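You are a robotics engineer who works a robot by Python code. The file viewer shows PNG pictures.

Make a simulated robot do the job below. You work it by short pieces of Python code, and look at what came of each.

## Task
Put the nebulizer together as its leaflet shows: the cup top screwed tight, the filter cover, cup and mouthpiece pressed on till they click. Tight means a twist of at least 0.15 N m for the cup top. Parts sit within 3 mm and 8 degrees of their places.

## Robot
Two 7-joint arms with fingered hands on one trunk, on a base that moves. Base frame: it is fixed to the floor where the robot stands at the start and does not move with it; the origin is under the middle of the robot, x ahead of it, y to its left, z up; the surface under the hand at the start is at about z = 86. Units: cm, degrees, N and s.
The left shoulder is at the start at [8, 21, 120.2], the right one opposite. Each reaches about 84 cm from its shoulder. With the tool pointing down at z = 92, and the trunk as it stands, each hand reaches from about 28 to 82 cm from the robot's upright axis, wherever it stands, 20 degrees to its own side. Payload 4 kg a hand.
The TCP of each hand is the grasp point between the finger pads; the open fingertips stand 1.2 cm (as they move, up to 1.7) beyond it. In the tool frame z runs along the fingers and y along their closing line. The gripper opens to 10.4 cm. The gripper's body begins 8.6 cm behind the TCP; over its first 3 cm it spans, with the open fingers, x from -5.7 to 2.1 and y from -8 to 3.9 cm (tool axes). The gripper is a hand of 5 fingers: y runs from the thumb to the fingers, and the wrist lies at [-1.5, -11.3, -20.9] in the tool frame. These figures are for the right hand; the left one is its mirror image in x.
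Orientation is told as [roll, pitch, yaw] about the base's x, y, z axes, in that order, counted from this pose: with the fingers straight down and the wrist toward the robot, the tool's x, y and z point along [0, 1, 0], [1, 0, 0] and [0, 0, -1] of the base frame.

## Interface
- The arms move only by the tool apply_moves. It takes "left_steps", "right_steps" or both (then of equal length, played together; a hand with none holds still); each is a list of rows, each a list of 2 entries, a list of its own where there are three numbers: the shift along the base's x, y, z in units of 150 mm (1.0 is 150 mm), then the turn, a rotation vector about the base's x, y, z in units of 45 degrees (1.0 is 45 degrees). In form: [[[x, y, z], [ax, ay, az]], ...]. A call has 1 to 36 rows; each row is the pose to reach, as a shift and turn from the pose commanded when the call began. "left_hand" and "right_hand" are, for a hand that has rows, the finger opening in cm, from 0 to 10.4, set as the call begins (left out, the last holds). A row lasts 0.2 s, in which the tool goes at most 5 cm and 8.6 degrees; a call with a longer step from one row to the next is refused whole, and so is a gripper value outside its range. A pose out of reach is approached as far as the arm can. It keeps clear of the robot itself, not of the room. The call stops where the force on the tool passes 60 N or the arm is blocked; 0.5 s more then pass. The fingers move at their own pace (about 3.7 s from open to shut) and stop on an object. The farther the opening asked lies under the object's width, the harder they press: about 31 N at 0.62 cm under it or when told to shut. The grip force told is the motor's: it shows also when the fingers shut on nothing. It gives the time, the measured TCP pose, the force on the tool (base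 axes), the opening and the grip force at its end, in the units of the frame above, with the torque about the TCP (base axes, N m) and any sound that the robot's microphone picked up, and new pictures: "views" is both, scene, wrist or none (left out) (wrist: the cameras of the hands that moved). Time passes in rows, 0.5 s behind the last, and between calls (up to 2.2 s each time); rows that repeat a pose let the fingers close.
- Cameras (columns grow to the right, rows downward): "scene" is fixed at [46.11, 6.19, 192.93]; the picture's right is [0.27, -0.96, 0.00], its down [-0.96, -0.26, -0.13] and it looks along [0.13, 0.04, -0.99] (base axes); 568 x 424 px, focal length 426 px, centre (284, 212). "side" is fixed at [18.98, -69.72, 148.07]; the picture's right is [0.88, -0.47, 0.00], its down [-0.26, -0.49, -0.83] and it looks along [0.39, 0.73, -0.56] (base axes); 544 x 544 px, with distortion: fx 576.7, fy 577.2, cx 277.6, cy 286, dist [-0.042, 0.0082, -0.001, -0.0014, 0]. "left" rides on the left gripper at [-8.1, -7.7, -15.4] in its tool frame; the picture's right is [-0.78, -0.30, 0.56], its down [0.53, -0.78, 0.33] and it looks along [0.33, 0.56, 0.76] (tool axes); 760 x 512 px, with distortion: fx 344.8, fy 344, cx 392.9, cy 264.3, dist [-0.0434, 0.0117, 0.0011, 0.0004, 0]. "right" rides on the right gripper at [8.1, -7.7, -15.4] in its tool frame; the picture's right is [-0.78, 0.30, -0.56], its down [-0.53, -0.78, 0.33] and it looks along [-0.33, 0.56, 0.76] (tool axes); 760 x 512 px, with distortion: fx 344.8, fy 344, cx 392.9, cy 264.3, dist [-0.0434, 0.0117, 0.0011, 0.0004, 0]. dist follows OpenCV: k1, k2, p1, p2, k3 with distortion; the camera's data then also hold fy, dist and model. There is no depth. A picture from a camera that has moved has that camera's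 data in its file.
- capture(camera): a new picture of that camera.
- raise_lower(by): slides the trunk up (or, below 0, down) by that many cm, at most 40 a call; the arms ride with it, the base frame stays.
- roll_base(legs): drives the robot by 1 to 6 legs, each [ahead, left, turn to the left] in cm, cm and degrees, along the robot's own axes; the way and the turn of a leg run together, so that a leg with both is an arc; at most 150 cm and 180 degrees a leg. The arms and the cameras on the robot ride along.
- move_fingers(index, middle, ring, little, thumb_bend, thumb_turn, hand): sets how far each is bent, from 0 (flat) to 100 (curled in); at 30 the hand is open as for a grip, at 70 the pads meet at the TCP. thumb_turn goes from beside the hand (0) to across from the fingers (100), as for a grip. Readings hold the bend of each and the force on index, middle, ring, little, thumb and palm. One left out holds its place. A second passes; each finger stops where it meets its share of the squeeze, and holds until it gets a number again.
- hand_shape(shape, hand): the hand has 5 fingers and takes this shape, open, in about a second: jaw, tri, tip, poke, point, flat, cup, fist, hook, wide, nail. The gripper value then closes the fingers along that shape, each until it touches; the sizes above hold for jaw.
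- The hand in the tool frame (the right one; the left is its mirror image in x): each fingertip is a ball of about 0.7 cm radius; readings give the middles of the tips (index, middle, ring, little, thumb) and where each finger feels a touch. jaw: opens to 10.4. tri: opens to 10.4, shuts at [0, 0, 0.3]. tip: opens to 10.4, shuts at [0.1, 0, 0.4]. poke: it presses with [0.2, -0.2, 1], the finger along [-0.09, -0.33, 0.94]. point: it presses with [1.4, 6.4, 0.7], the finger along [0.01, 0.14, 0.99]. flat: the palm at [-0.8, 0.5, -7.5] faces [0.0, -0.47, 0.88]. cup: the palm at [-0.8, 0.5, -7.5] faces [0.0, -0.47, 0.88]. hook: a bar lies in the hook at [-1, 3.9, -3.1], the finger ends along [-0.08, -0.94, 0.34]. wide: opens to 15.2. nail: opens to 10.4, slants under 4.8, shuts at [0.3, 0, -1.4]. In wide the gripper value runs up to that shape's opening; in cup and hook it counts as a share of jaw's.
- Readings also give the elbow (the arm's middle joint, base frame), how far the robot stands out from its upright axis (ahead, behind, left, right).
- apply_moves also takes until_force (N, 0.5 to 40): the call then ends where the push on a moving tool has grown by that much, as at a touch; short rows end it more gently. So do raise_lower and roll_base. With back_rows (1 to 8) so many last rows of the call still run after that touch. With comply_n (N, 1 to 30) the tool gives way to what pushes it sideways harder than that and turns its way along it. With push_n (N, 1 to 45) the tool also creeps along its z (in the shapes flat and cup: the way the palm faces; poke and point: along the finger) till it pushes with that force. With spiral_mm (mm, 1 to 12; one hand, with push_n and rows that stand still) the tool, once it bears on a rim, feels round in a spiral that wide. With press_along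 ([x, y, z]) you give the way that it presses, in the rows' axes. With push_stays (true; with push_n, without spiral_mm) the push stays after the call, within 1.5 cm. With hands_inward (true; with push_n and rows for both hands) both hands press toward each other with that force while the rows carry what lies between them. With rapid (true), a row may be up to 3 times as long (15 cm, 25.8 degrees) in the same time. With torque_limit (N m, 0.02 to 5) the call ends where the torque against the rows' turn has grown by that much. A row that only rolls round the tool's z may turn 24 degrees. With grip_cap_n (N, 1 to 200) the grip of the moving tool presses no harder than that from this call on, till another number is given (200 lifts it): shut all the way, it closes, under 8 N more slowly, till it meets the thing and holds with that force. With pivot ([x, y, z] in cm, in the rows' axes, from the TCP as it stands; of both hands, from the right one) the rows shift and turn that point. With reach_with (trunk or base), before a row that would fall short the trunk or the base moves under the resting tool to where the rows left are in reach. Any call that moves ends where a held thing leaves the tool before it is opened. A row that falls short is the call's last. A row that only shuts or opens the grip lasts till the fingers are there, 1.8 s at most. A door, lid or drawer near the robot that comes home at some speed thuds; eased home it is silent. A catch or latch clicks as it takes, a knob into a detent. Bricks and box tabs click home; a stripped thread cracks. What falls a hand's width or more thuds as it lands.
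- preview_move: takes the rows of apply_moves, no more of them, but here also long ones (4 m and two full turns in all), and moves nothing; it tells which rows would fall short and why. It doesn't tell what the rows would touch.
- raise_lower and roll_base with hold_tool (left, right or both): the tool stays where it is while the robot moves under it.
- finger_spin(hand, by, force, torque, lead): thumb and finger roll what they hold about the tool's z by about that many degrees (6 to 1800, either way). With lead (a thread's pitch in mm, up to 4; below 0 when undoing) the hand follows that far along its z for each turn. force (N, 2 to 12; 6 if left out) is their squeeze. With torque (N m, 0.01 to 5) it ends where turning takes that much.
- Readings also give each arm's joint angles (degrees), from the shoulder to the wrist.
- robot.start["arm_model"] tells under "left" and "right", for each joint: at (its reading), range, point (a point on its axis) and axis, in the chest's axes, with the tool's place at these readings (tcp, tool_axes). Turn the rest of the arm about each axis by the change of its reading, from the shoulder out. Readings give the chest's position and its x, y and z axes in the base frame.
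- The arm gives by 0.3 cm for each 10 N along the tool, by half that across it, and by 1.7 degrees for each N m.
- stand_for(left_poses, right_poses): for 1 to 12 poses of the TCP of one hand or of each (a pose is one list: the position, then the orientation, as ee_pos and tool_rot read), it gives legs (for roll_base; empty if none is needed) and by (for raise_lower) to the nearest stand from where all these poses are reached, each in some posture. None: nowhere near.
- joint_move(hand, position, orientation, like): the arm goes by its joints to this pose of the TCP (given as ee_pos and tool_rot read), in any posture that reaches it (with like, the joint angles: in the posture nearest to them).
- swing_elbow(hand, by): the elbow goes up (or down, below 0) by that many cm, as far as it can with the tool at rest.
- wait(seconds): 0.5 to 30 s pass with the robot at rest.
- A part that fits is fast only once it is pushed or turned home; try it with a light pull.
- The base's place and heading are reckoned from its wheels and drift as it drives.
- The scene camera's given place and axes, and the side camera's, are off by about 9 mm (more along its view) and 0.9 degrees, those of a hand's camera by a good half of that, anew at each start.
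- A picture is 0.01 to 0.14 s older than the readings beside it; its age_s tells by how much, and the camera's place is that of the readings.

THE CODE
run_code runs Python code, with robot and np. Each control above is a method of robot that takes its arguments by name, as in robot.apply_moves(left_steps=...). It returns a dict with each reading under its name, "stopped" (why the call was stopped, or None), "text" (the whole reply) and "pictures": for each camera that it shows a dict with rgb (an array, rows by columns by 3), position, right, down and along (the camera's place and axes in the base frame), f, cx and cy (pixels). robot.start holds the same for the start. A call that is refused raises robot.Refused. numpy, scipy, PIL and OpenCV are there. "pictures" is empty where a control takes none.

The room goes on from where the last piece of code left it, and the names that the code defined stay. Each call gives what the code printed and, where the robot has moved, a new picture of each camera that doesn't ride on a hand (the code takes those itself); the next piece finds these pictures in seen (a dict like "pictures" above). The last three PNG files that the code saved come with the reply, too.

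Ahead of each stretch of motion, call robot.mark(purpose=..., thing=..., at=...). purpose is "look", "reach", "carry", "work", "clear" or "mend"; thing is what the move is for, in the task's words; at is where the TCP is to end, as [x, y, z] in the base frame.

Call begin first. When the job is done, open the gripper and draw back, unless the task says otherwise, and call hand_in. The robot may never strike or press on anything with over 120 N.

Request:
begin()

```text
The code runs in /workdir/runs/start0.
time: 0.0
left_ee_pos: [39.68, 30.45, 111.77]
left_tool_rot: [-0.1, 0.1, 0.0]
left_contact_force: [1.0, -0.1, 0.6]
left_ft_torque: [-0.04, -0.01, 0.0]
left_finger_gap: 10.37
left_finger_force: 0.0
left_shape: jaw
left_bend: [30.0, 30.0, 30.0, 30.0, 30.0, 97.0]
left_finger forces: [0.0, 0.0, 0.1, 0.0, 0.1, 0.0]
left_fingertips: [[-0.6, 5.71, 0.28], [1.18, 5.9, 0.4], [2.79, 5.92, 0.05], [4.36, 5.66, -1.91], [-0.05, -5.88, 0.23]]
left_joint angles: [65.5, 70.4, -37.5, 121.2, 68.6, -115.4, 30.1]
left_elbow: [18.53, 46.62, 108.65]
right_ee_pos: [58.87, -6.05, 110.87]
right_tool_rot: [-0.1, 0.0, 0.0]
right_contact_force: [0.0, -0.4, -1.1]
right_ft_torque: [0.02, 0.0, -0.01]
right_finger_gap: 10.37
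right_finger_force: 0.1
right_shape: jaw
right_bend: [30.0, 30.0, 30.0, 30.0, 30.0, 97.0]
right_finger forces: [0.0, 0.0, 0.0, 0.0, 0.0, 0.1]
right_fingertips: [[0.63, 5.78, 0.25], [-1.02, 5.9, 0.4], [-2.86, 5.93, -0.01], [-4.28, 5.67, -1.85], [0.1, -5.92, 0.16]]
right_joint angles: [-23.7, 65.6, 7.4, 81.1, -18.8, -109.1, 6.2]
right_elbow: [32.57, -10.11, 105.84]
trunk travel left (down, up): [-57.7, 26.3]
robot x, y, heading: [0.11, 0.08, 0.0]
stands out: [66.5, 27.0, 54.4, 29.4]
chest position: [0.26, 0.08, 120.11]
chest axes: [[1.0, 0.0, -0.0026], [0.0, 1.0, -0.0012], [0.0026, 0.0012, 1.0]]
at 0 s; pictures: scene, side
```

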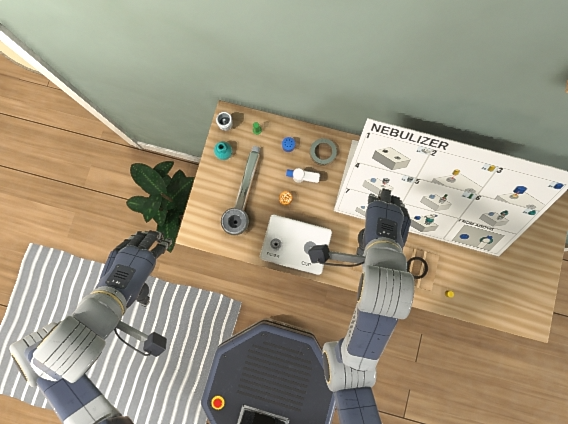

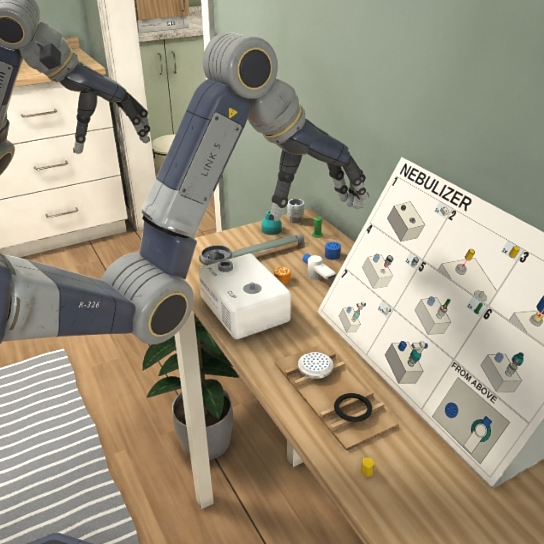

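```python
from PIL import Image
import cv2, os
print(robot.start.keys())
P={}
for c in ['scene','side','left','right']:
    r=robot.capture(camera=c)
    P[c]=r['pictures'][c]
    print(c,{k:v for k,v in P[c].items() if k!='rgb'})
    Image.fromarray(P[c]['rgb']).save(f'{c}0.png')
def crop(p,box,s,name):
    im=Image.fromarray(p['rgb'] if isinstance(p,dict) else p).crop(box)
    im=im.resize((int(im.width*s),int(im.height*s)),Image.LANCZOS); im.save(name)
crop(P['side'],(310,150,544,490),4,'a.png')
crop(P['scene'],(320,105,568,270),5,'b.png')
Image.fromarray(P['right']['rgb']).save('r.png')
print(os.getcwd())
print(robot.start['arm_model'])
```

```text
dict_keys(['stopped', 'text', 'time', 'left_ee_pos', 'left_tool_rot', 'left_contact_force', 'left_ft_torque', 'left_finger_gap', 'left_finger_force', 'left_shape', 'left_bend', 'left_finger forces', 'left_fingertips', 'left_joint angles', 'left_elbow', 'right_ee_pos', 'right_tool_rot', 'right_contact_force', 'right_ft_torque', 'right_finger_gap', 'right_finger_force', 'right_shape', 'right_bend', 'right_finger forces', 'right_fingertips', 'right_joint angles', 'right_elbow', 'trunk travel left (down, up)', 'robot x, y, heading', 'stands out', 'chest position', 'chest axes', 'pictures', 'arm_model'])
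scene {'position': array([ 46.11,   6.19, 192.93]), 'right': array([ 0.2659, -0.964 ,  0.    ]), 'down': array([-0.9554, -0.2635, -0.1337]), 'along': array([ 0.1289,  0.0355, -0.991 ]), 'f': 425.7, 'cx': 284.0, 'cy': 212.0, 'age_s': 0.04}
side {'position': array([ 18.98, -69.72, 148.07]), 'right': array([ 0.8815, -0.4722,  0.    ]), 'down': array([-0.2621, -0.4892, -0.8318]), 'along': array([ 0.3928,  0.7332, -0.555 ]), 'f': 576.7, 'cx': 277.6, 'cy': 286.0, 'fy': 577.2, 'dist': array([-0.042 ,  0.0082, -0.001 , -0.0014,  0.    ]), 'model': 'radial', 'age_s': 0.016}
left {'position': array([ 32.07,  22.06, 127.29]), 'right': array([-0.2967, -0.7767, -0.5556]), 'down': array([-0.777 ,  0.5347, -0.3324]), 'along': array([ 0.5553,  0.3331, -0.762 ]), 'f': 344.8, 'cx': 392.9, 'cy': 264.3, 'fy': 344.0, 'dist': array([-0.0434,  0.0117,  0.0011,  0.0004,  0.    ]), 'model': 'radial', 'age_s': 0.025}
right {'position': array([ 51.15,   1.99, 126.28]), 'right': array([ 0.297 , -0.7742,  0.559 ]), 'down': array([-0.7762, -0.5368, -0.331 ]), 'along': array([ 0.5563, -0.3356, -0.7603]), 'f': 344.8, 'cx': 392.9, 'cy': 264.3, 'fy': 344.0, 'dist': array([-0.0434,  0.0117,  0.0011,  0.0004,  0.    ]), 'model': 'radial', 'age_s': 0.029}
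/workdir/runs/start0
{'left': {'at': [65.45, 70.38, -37.5, 121.18, 68.59, -115.37, 30.05], 'range': [[-107.0, 107.0], [-66.0, 124.0], [-147.0, 147.0], [2.0, 147.0], [-164.0, 164.0], [-115.0, 115.0], [-172.0, 172.0]], 'point': [[7.67, 20.84, 7.06], [7.69, 20.85, 0.06], [11.22, 28.57, -2.95], [18.13, 46.59, -11.45], [20.26, 40.78, -3.85], [27.68, 31.53, 12.75], [31.91, 31.54, 7.18]], 'axis': [[-0.0026, -0.0012, 1.0], [0.9096, -0.4155, 0.0019], [-0.3922, -0.8572, 0.3336], [0.6383, -0.5148, -0.5723], [-0.3637, 0.4537, -0.8136], [-0.3986, -0.8652, -0.3042], [-0.6049, -0.0013, 0.7963]], 'slides': [False, False, False, False, False, False, False], 'tcp': [39.11, 30.06, -8.13], 'tool_axes': [[-0.0001, 1.0, 0.0015], [1.0, 0.0001, 0.0039], [0.0039, 0.0015, -1.0]]}, 'right': {'at': [-23.69, 65.56, 7.41, 81.08, -18.84, -109.11, 6.23], 'range': [[-107.0, 107.0], [-66.0, 124.0], [-147.0, 147.0], [2.0, 147.0], [-164.0, 164.0], [-115.0, 115.0], [-172.0, 172.0]], 'point': [[7.67, -21.16, 7.0], [7.69, -21.15, 0.0], [15.2, -17.85, -3.7], [31.88, -10.25, -14.14], [35.63, -9.98, -5.09], [46.85, -7.9, 11.83], [51.08, -7.9, 6.26]], 'axis': [[0.0026, 0.0012, -1.0], [0.4018, -0.9157, -0.0001], [0.8347, 0.3663, -0.4112], [0.3499, -0.9294, -0.1177], [0.5496, 0.1019, 0.8292], [0.0862, -0.9942, 0.065], [0.6052, 0.0004, -0.7961]], 'slides': [False, False, False, False, False, False, False], 'tcp': [58.28, -6.39, -9.04], 'tool_axes': [[0.0002, 1.0, 0.0007], [1.0, -0.0002, 0.0042], [0.0042, 0.0007, -1.0]]}}
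at 0 s; pictures: a.png, b.png, r.png
```

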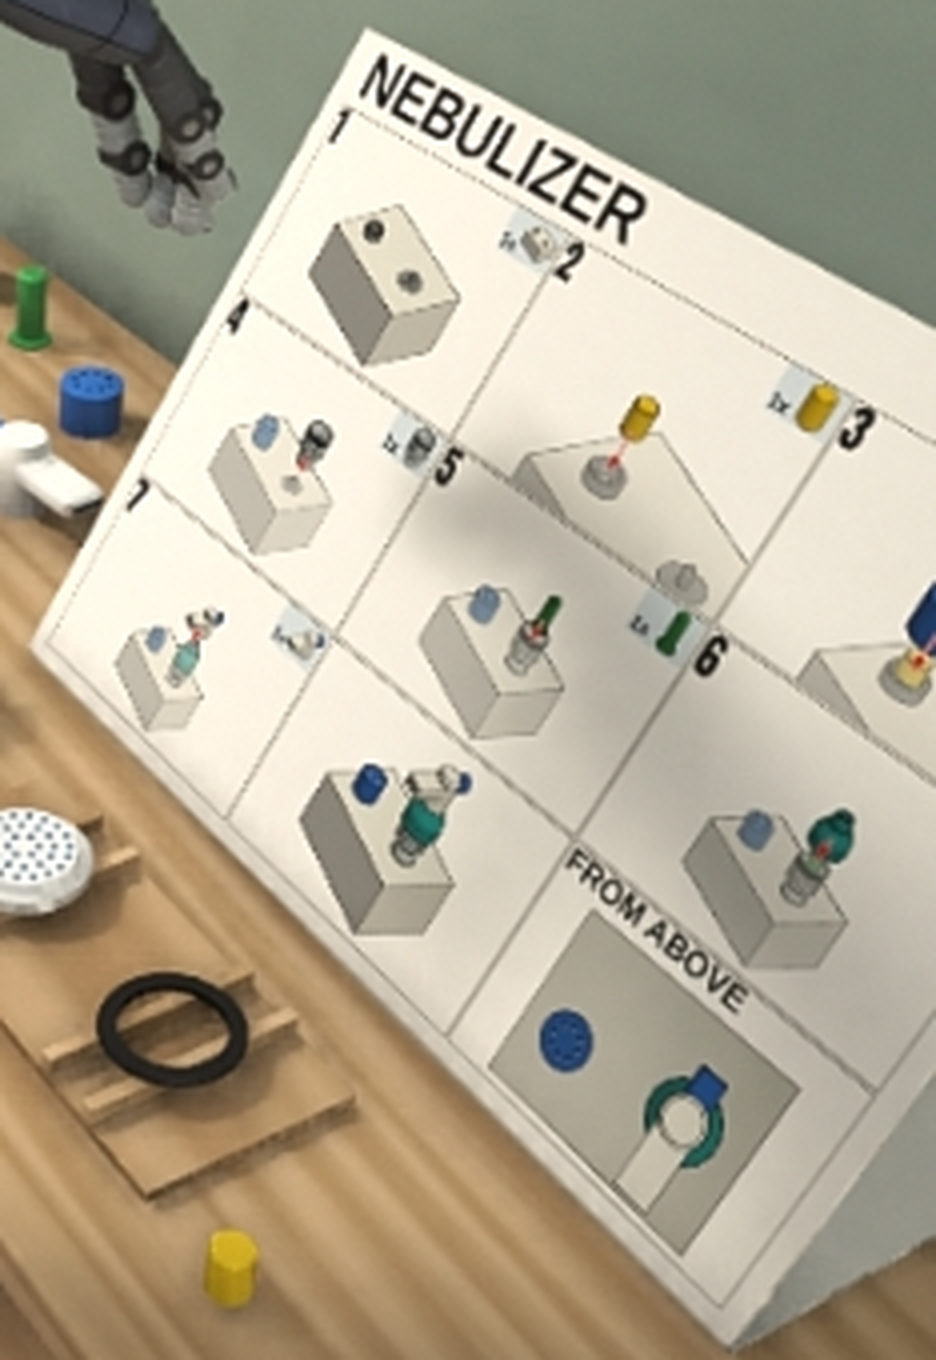

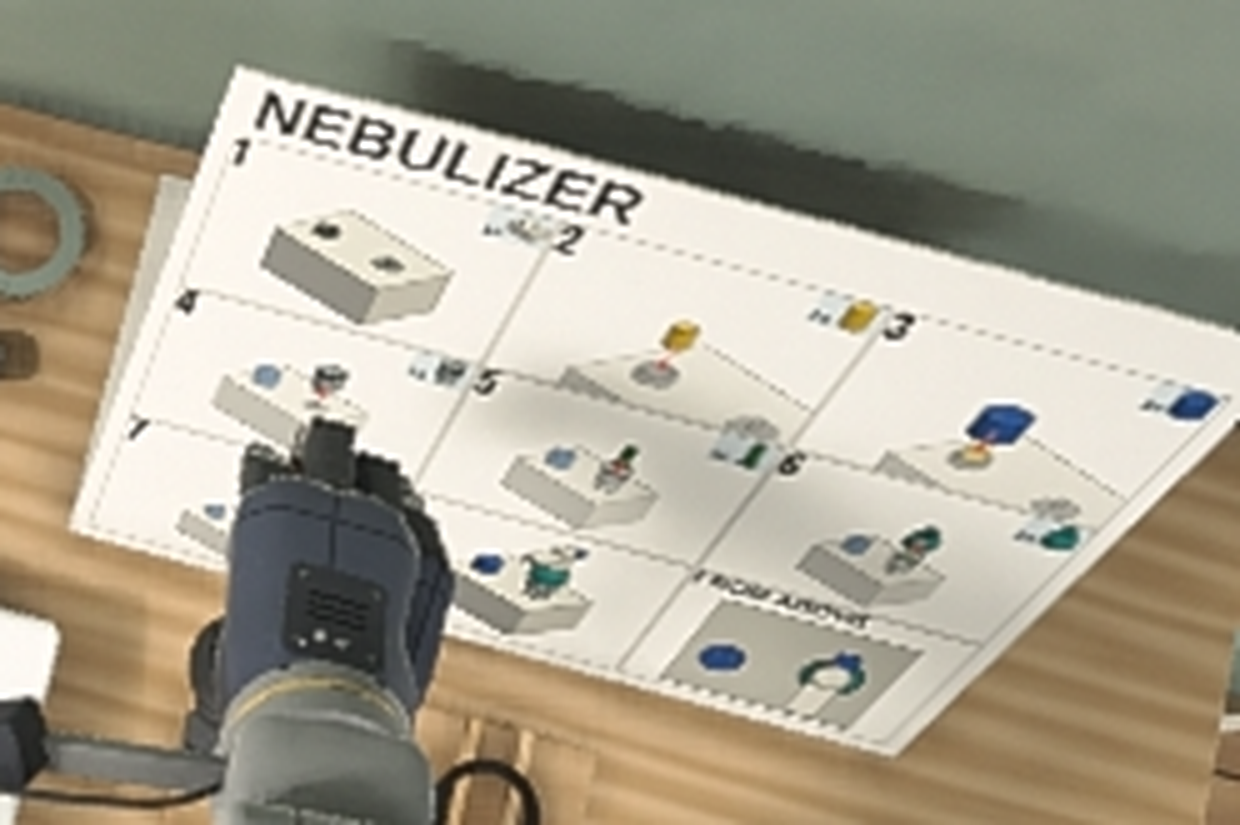

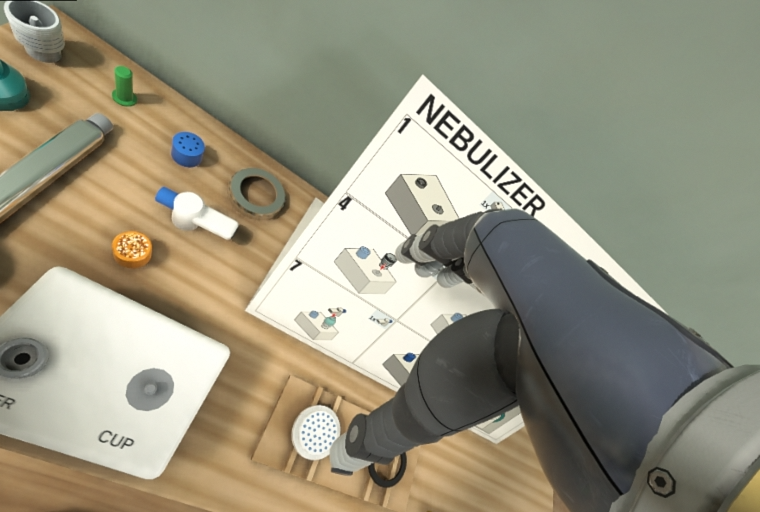

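```python
crop(P['scene'],(190,95,370,285),6,'a.png')
crop(P['side'],(180,180,370,350),6,'b.png')
crop(P['left'],(0,0,760,512),1.6,'c.png')
```

```text
at 0 s; pictures: a.png, b.png, c.png
```

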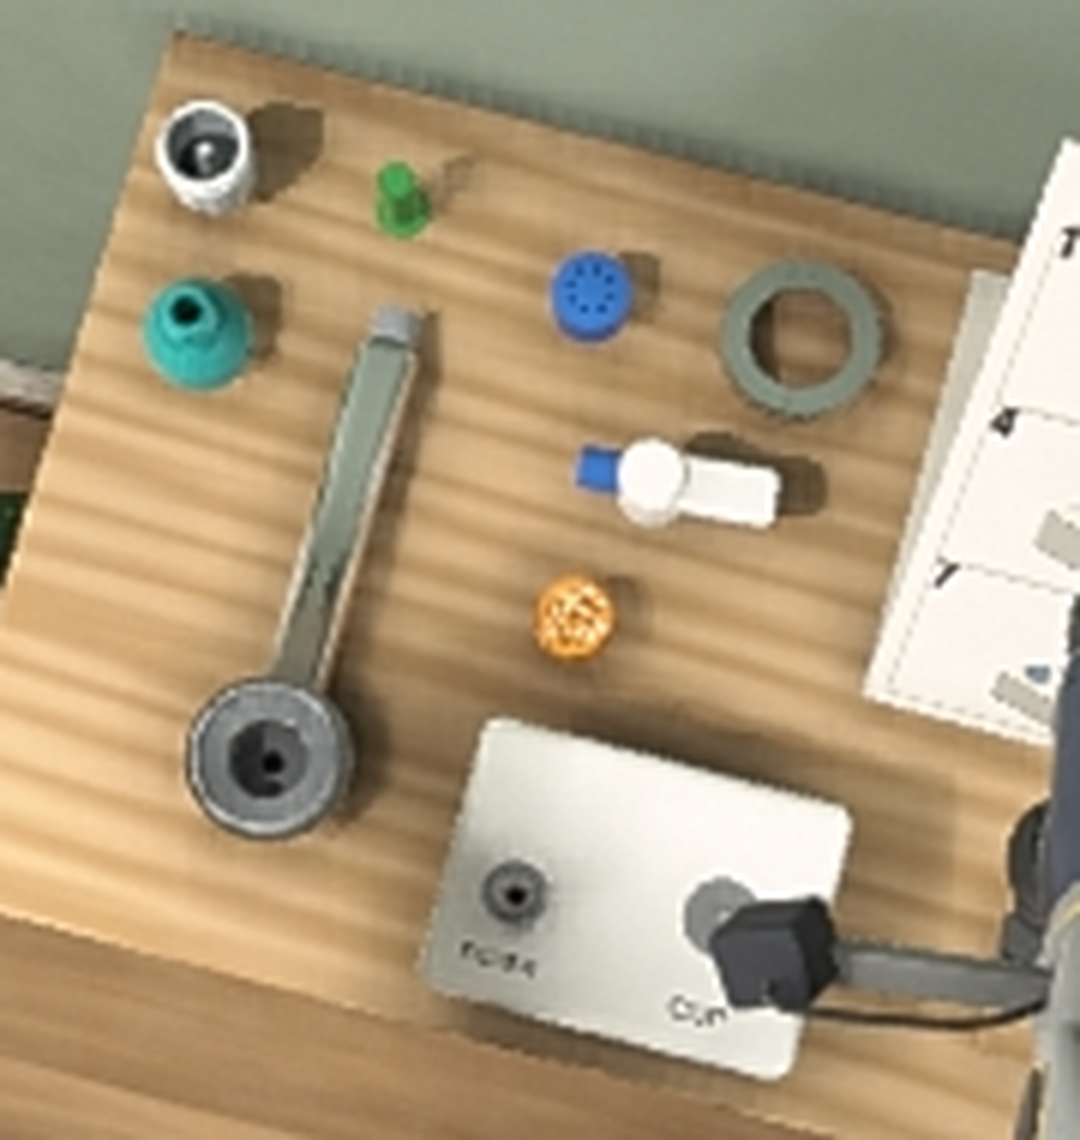

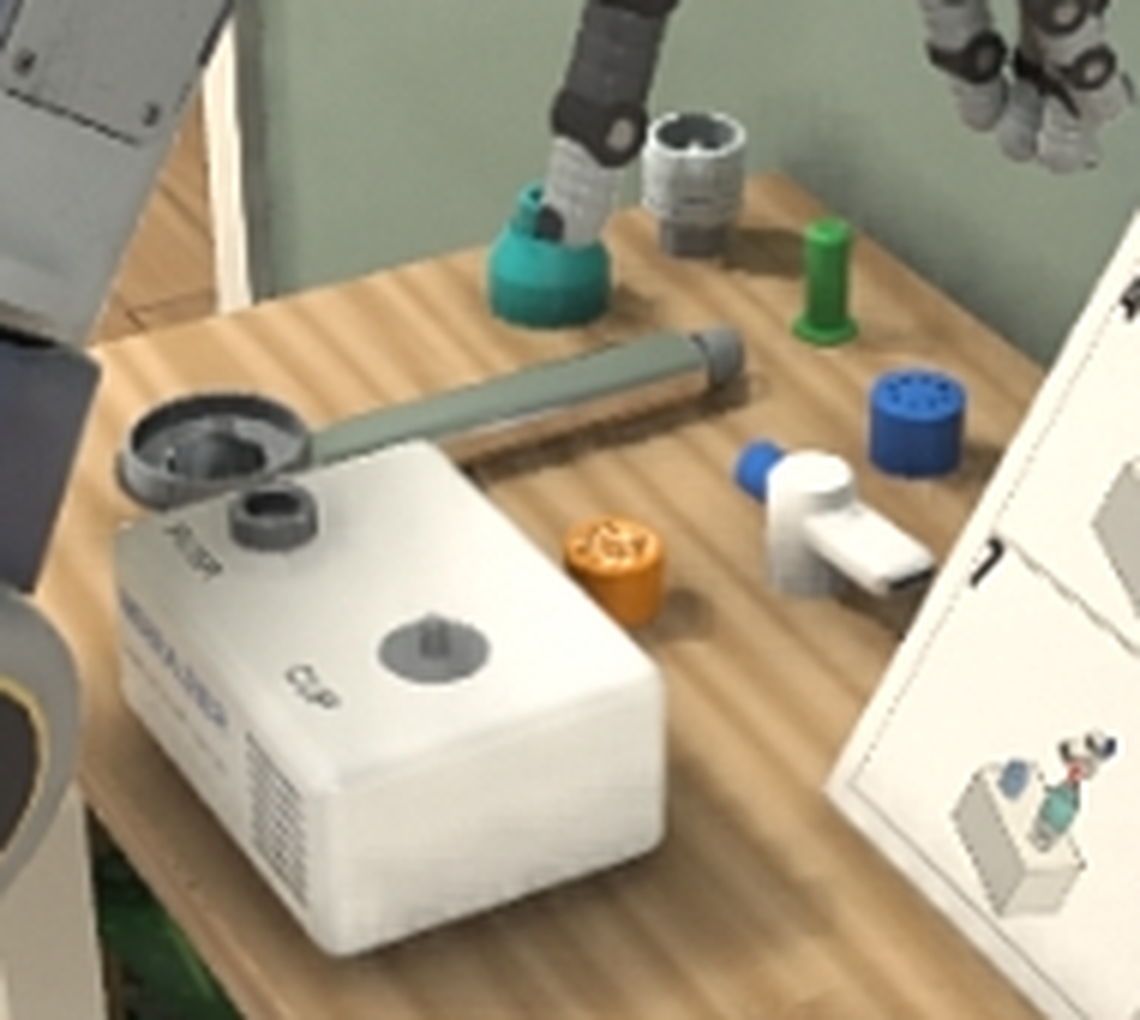

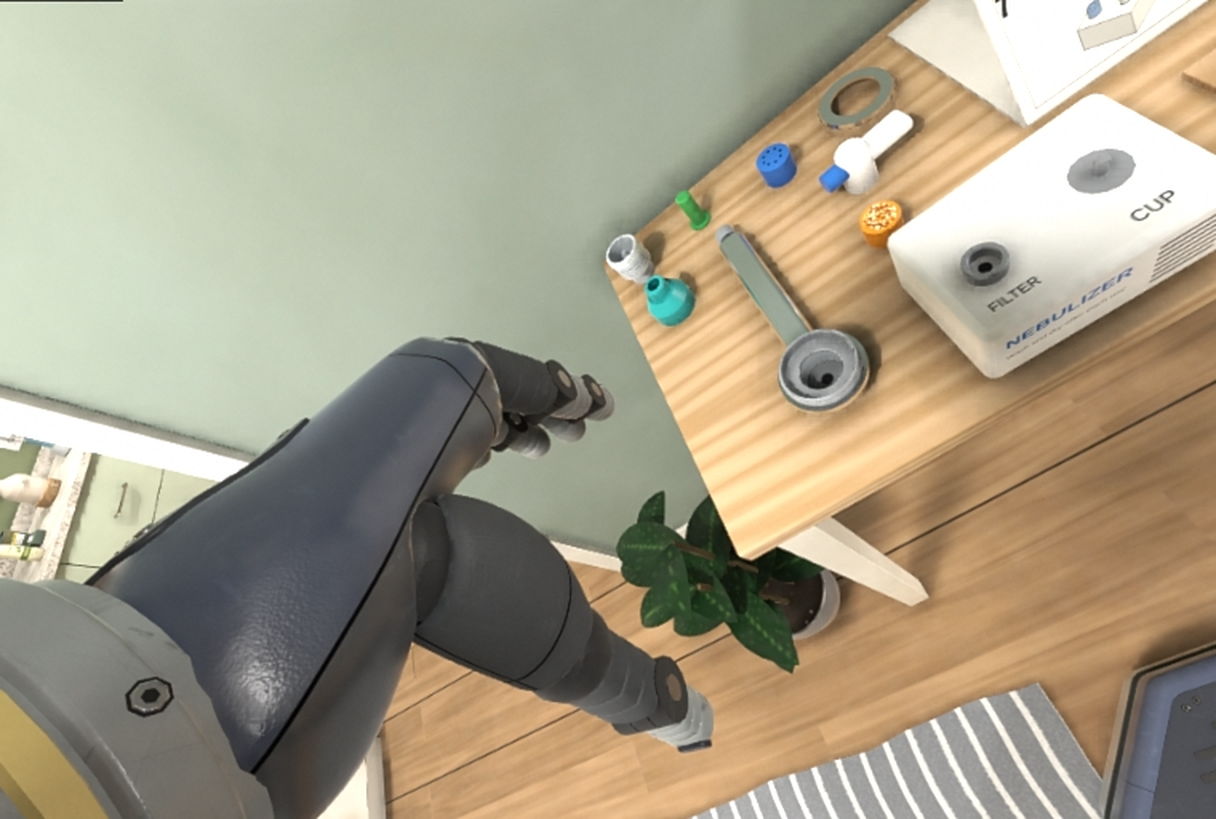

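```python
from PIL import ImageDraw
from scipy.spatial.transform import Rotation as Rot
from scipy.optimize import least_squares
def K_of(p):
    return np.array([[p['f'],0,p['cx']],[0,p.get('fy',p['f']),p['cy']],[0,0,1.]]), np.array(p.get('dist',np.zeros(5)),float)
def R_of(p):
    R=np.array([p['right'],p['down'],p['along']],float)
    u,s,vt=np.linalg.svd(R); return u@vt
def proj(p,X):
    X=np.atleast_2d(np.array(X,float))
    K,d=K_of(p); Xc=(X-p['position'])@R_of(p).T
    x=Xc[:,0]/Xc[:,2]; y=Xc[:,1]/Xc[:,2]; r2=x*x+y*y
    k=1+d[0]*r2+d[1]*r2*r2+d[4]*r2**3
    xd=x*k+2*d[2]*x*y+d[3]*(r2+2*x*x); yd=y*k+d[2]*(r2+2*y*y)+2*d[3]*x*y
    return np.stack([K[0,0]*xd+K[0,2],K[1,1]*yd+K[1,2]],1)
def ray(p,uv):
    K,d=K_of(p)
    n=cv2.undistortPointsIter(np.array([[uv]],float),K,d,None,None,(cv2.TERM_CRITERIA_COUNT,50,0))[0,0]
    v=R_of(p).T@np.array([n[0],n[1],1]); return v/np.linalg.norm(v)
def onz(p,uv,z):
    v=ray(p,uv); return p['position']+v*(z-p['position'][2])/v[2]
def tri(obs):
    A=np.zeros((3,3)); b=np.zeros(3)
    for p,uv in obs:
        v=ray(p,uv); M=np.eye(3)-np.outer(v,v); A+=M; b+=M@p['position']
    X=np.linalg.solve(A,b)
    return X,[np.round(proj(p,X)[0]-uv,1) for p,uv in obs]
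def zoom(p,c,h,s,step=10,pts=None,lines=None):
    # pixel centres at integer coordinates
    rgb=p['rgb'] if isinstance(p,dict) else p
    hx,hy=(h,h) if np.isscalar(h) else h
    x0,y0=int(round(c[0]))-hx,int(round(c[1]))-hy
    im=Image.fromarray(np.clip(rgb,0,255).astype(np.uint8)).crop((x0,y0,x0+2*hx,y0+2*hy)).resize((2*hx*s,2*hy*s),Image.BICUBIC)
    d=ImageDraw.Draw(im)
    f=lambda u,v:((u-x0+.5)*s,(v-y0+.5)*s)
    if step:
      for u in range((x0//step+1)*step,x0+2*hx,step):
        X=f(u,0)[0]; d.line([(X,0),(X,6)],fill=(255,0,0)); d.text((X+2,4),str(u),fill=(255,0,0))
        for v in range((y0//step+1)*step,y0+2*hy,step):
            X,Y=f(u,v); d.ellipse([X-1,Y-1,X+1,Y+1],fill=(255,0,0))
      for v in range((y0//step+1)*step,y0+2*hy,step):
        Y=f(0,v)[1]; d.line([(0,Y),(6,Y)],fill=(255,0,0)); d.text((8,Y-5),str(v),fill=(255,0,0))
    if pts is not None:
        for u,v in pts:
            X,Y=f(u,v); d.line([(X-4,Y),(X+4,Y)],fill=(255,0,255)); d.line([(X,Y-4),(X,Y+4)],fill=(255,0,255))
    if lines is not None:
        for L in lines: d.line([f(u,v) for u,v in L],fill=(255,0,255),width=1)
    return im
def sheet(ims,cols,name):
    w=max(i.width for i in ims); h=max(i.height for i in ims); rows=(len(ims)+cols-1)//cols
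    S=Image.new('RGB',(w*cols+4*(cols-1),h*rows+4*(rows-1)))
    for k,i in enumerate(ims): S.paste(i,((k%cols)*(w+4),(k//cols)*(h+4)))
    S.save(name)
def cap(c,n=1):
    ps=[robot.capture(camera=c)['pictures'][c] for _ in range(n)]
    p=dict(ps[0]); p['rgb']=np.mean([q['rgb'].astype(float) for q in ps],0).round().astype(np.uint8); return p
a=robot.capture(camera='scene'); print(a['time'] if 'time' in a else a.keys(), np.abs(a['pictures']['scene']['rgb'].astype(int)-P['scene']['rgb']).mean())
print('filter hole',tri([(P['scene'],(275.5,243.5)),(P['side'],(225,263)),(P['left'],(615,163)),(P['right'],(20,357))]))
print('cup stub',tri([(P['side'],(252,288)),(P['left'],(688,107)),(P['right'],(150,389))]))
print('cover top',tri([(P['scene'],(288.3,143)),(P['side'],(332.5,245)),(P['left'],(483,98)),(P['right'],(187,143))]))
print('yellow top',tri([(P['scene'],(450,293.5)),(P['side'],(367.5,461.5))]))
print('cup top',tri([(P['scene'],(223.5,119)),(P['side'],(295.5,201.5)),(P['left'],(388,154)),(P['right'],(31,14))]))
```

```text
dict_keys(['stopped', 'text', 'taken', 'pictures']) 0.8023864491983347
filter hole (array([51.30826038, 10.4333542 , 94.86161298]), [array([-3.3, -1. ]), array([-0.8,  3.4]), array([ 6.5, -9.4]), array([-4.4, -2.2])])
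cup stub (array([52.70146877,  2.99742822, 93.77782781]), [array([-1.9,  2.5]), array([ 2.2, -6. ]), array([-3.7, -4.5])])
cover top (array([76.35883456, 14.43922821, 89.47141278]), [array([-3.9,  0.2]), array([-1.4,  4.1]), array([ 2.1, -6.3]), array([ 3. , -3.8])])
yellow top (array([ 51.16214848, -33.31220003,  90.23166193]), [array([ 0.1, -0.1]), array([-0.3,  0.1])])
cup top (array([77.1643121 , 30.95276789, 91.90433738]), [array([-2.8,  1. ]), array([-1. ,  4.3]), array([ 1. , -4.9]), array([-0.2, -8.7])])
at 0 s; pictures: none, as the robot has not moved
```

```python
for c in ['scene','side','left','right']: P[c]=cap(c,8)
approx={'fh':[51.3,10.4,94.9],'stub':[52.7,1,93.8],'cover':[76.4,14.4,89.5],'cup':[77.2,31,91.9]}
loc={'scene':[(275,244),(310,247),(288,144),(224,120),(257,128),(223,150),(300,175),(285,197),(323,151)],
'side':[(225,265),(252,288),(332,249),(295,208),(317,226),(271,222),(316,265),(282,274),(315,365)],
'left':[(615,165),(688,107),(485,102),(392,160),(432,131),(417,186),(537,98),(551,138),(535,62)],
'right':[(22,357),(150,389),(187,148),(33,28),(124,86),(20,85),(192,212),(132,248),(258,192)]}
for c in ['scene','side','left']:
    sheet([zoom(P[c],l,20,10,5) for l in loc[c]],3,c+'_z.png')
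```

```text
at 0 s; pictures: scene_z.png, side_z.png, left_z.png
```

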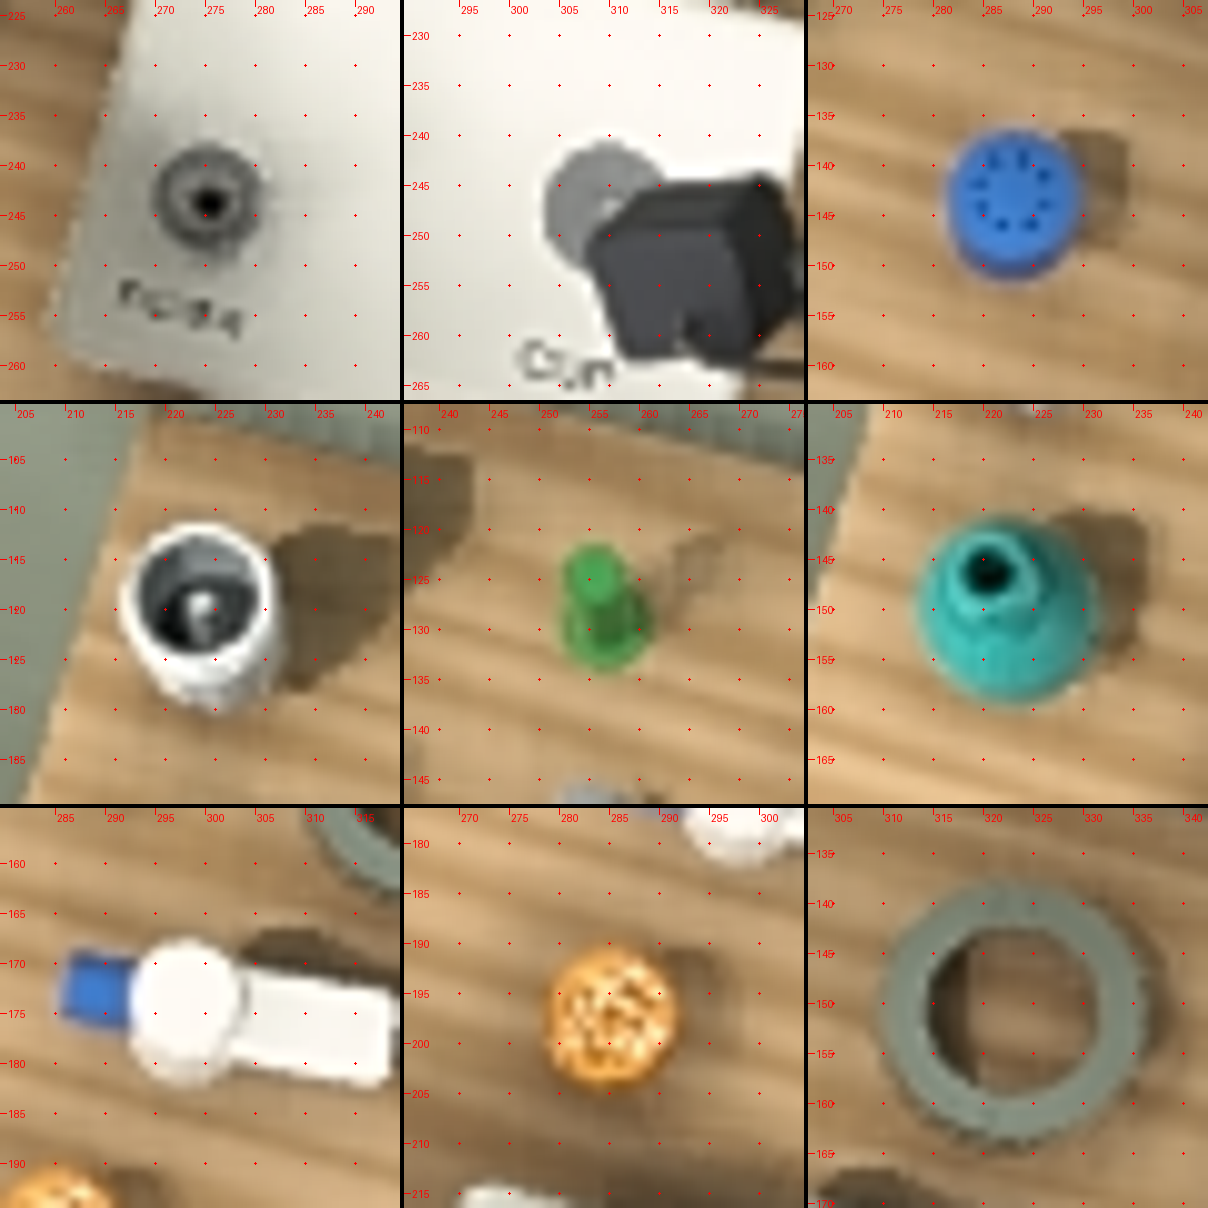

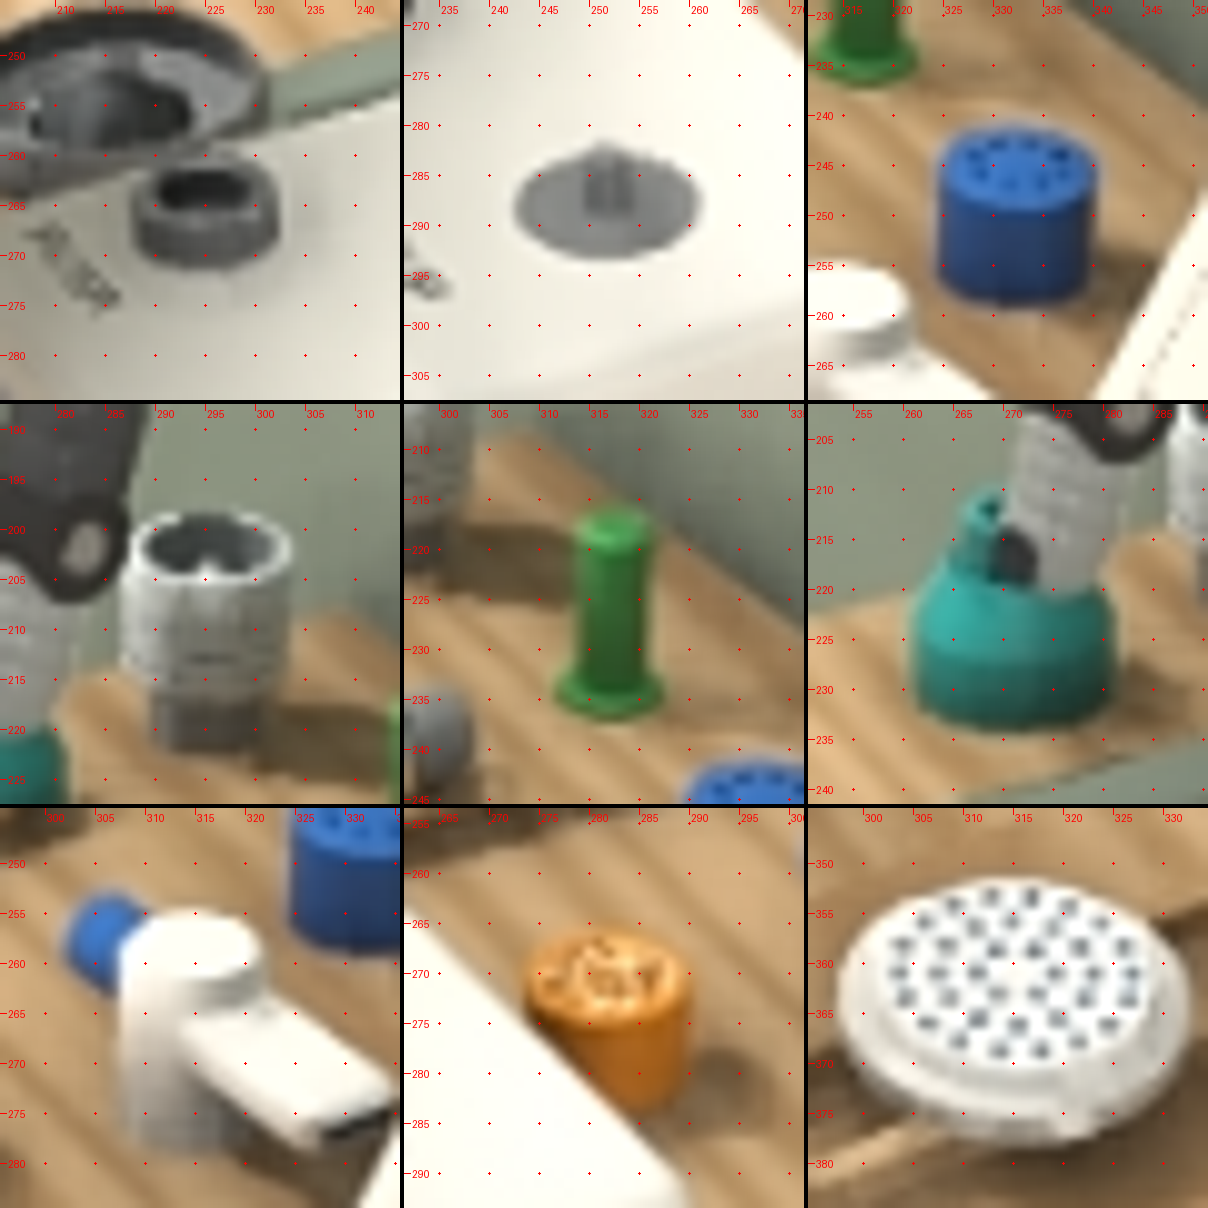

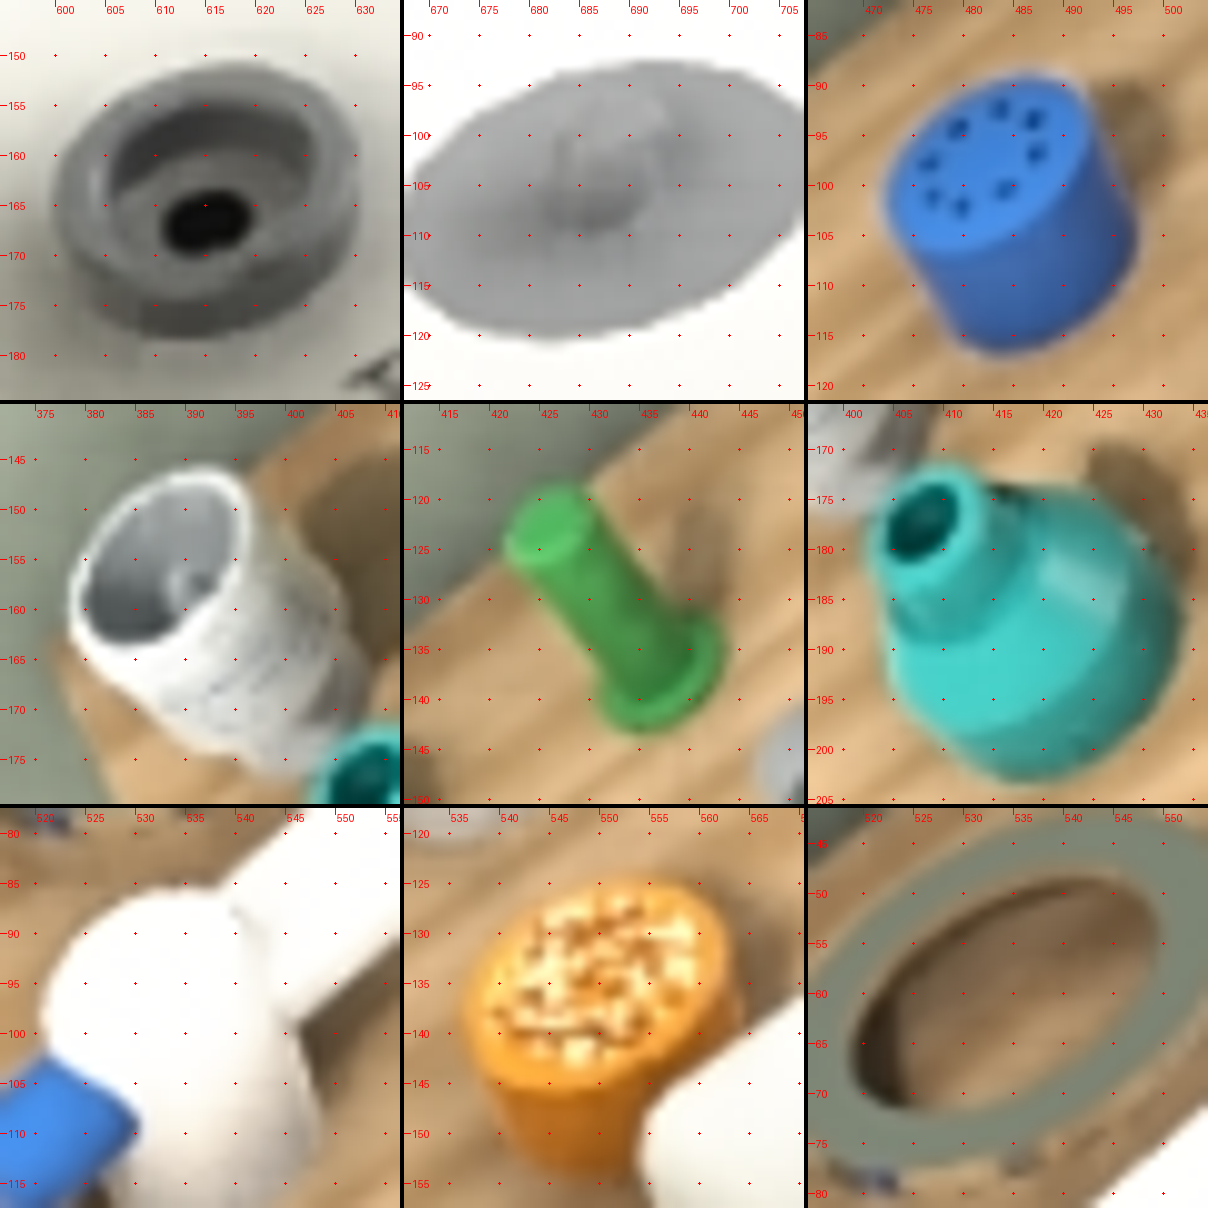

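```python
sheet([zoom(P['right'],l,28,7,5) for l in loc['right']],3,'a.png')
ims=[zoom(P['scene'],l,15,10,5) for l in [(367,118),(334,210),(499,256),(449,293)]]+[zoom(P['side'],l,15,10,5) for l in [(401,157),(318,312),(493,486),(367,466)]]+[zoom(P['right'],l,15,10,5) for l in [(421,74),(245,309),(495,443),(317,431)]]+[zoom(P['left'],l,15,10,5) for l in [(641,77),(465,347)]]+[zoom(P['scene'],l,15,10,5) for l in [(219,100),(175,245)]]
sheet(ims,4,'b.png')
R0=np.array([[0,1,0],[1,0,0],[0,0,-1.]]).T
def Rtool(rpy): return Rot.from_euler('xyz',rpy,degrees=True).as_matrix()@R0
def rpy_of(R): return Rot.from_matrix(R@R0.T).as_euler('xyz',degrees=True)
def tips(r,h): return np.array(r[h+'_ee_pos'])+np.array(r[h+'_fingertips'])@Rtool(r[h+'_tool_rot']).T
S=robot.start
ims=[]
for c,h in [('side','right'),('side','left'),('right','right'),('left','left')]:
    q=proj(P[c],tips(S,h))
    ims.append(zoom(P[c],(q[0]+q[4])/2,60 if c=='side' else 150,5 if c=='side' else 2,20,pts=q))
sheet(ims,2,'c.png')
```

```text
at 0 s; pictures: a.png, b.png, c.png
```

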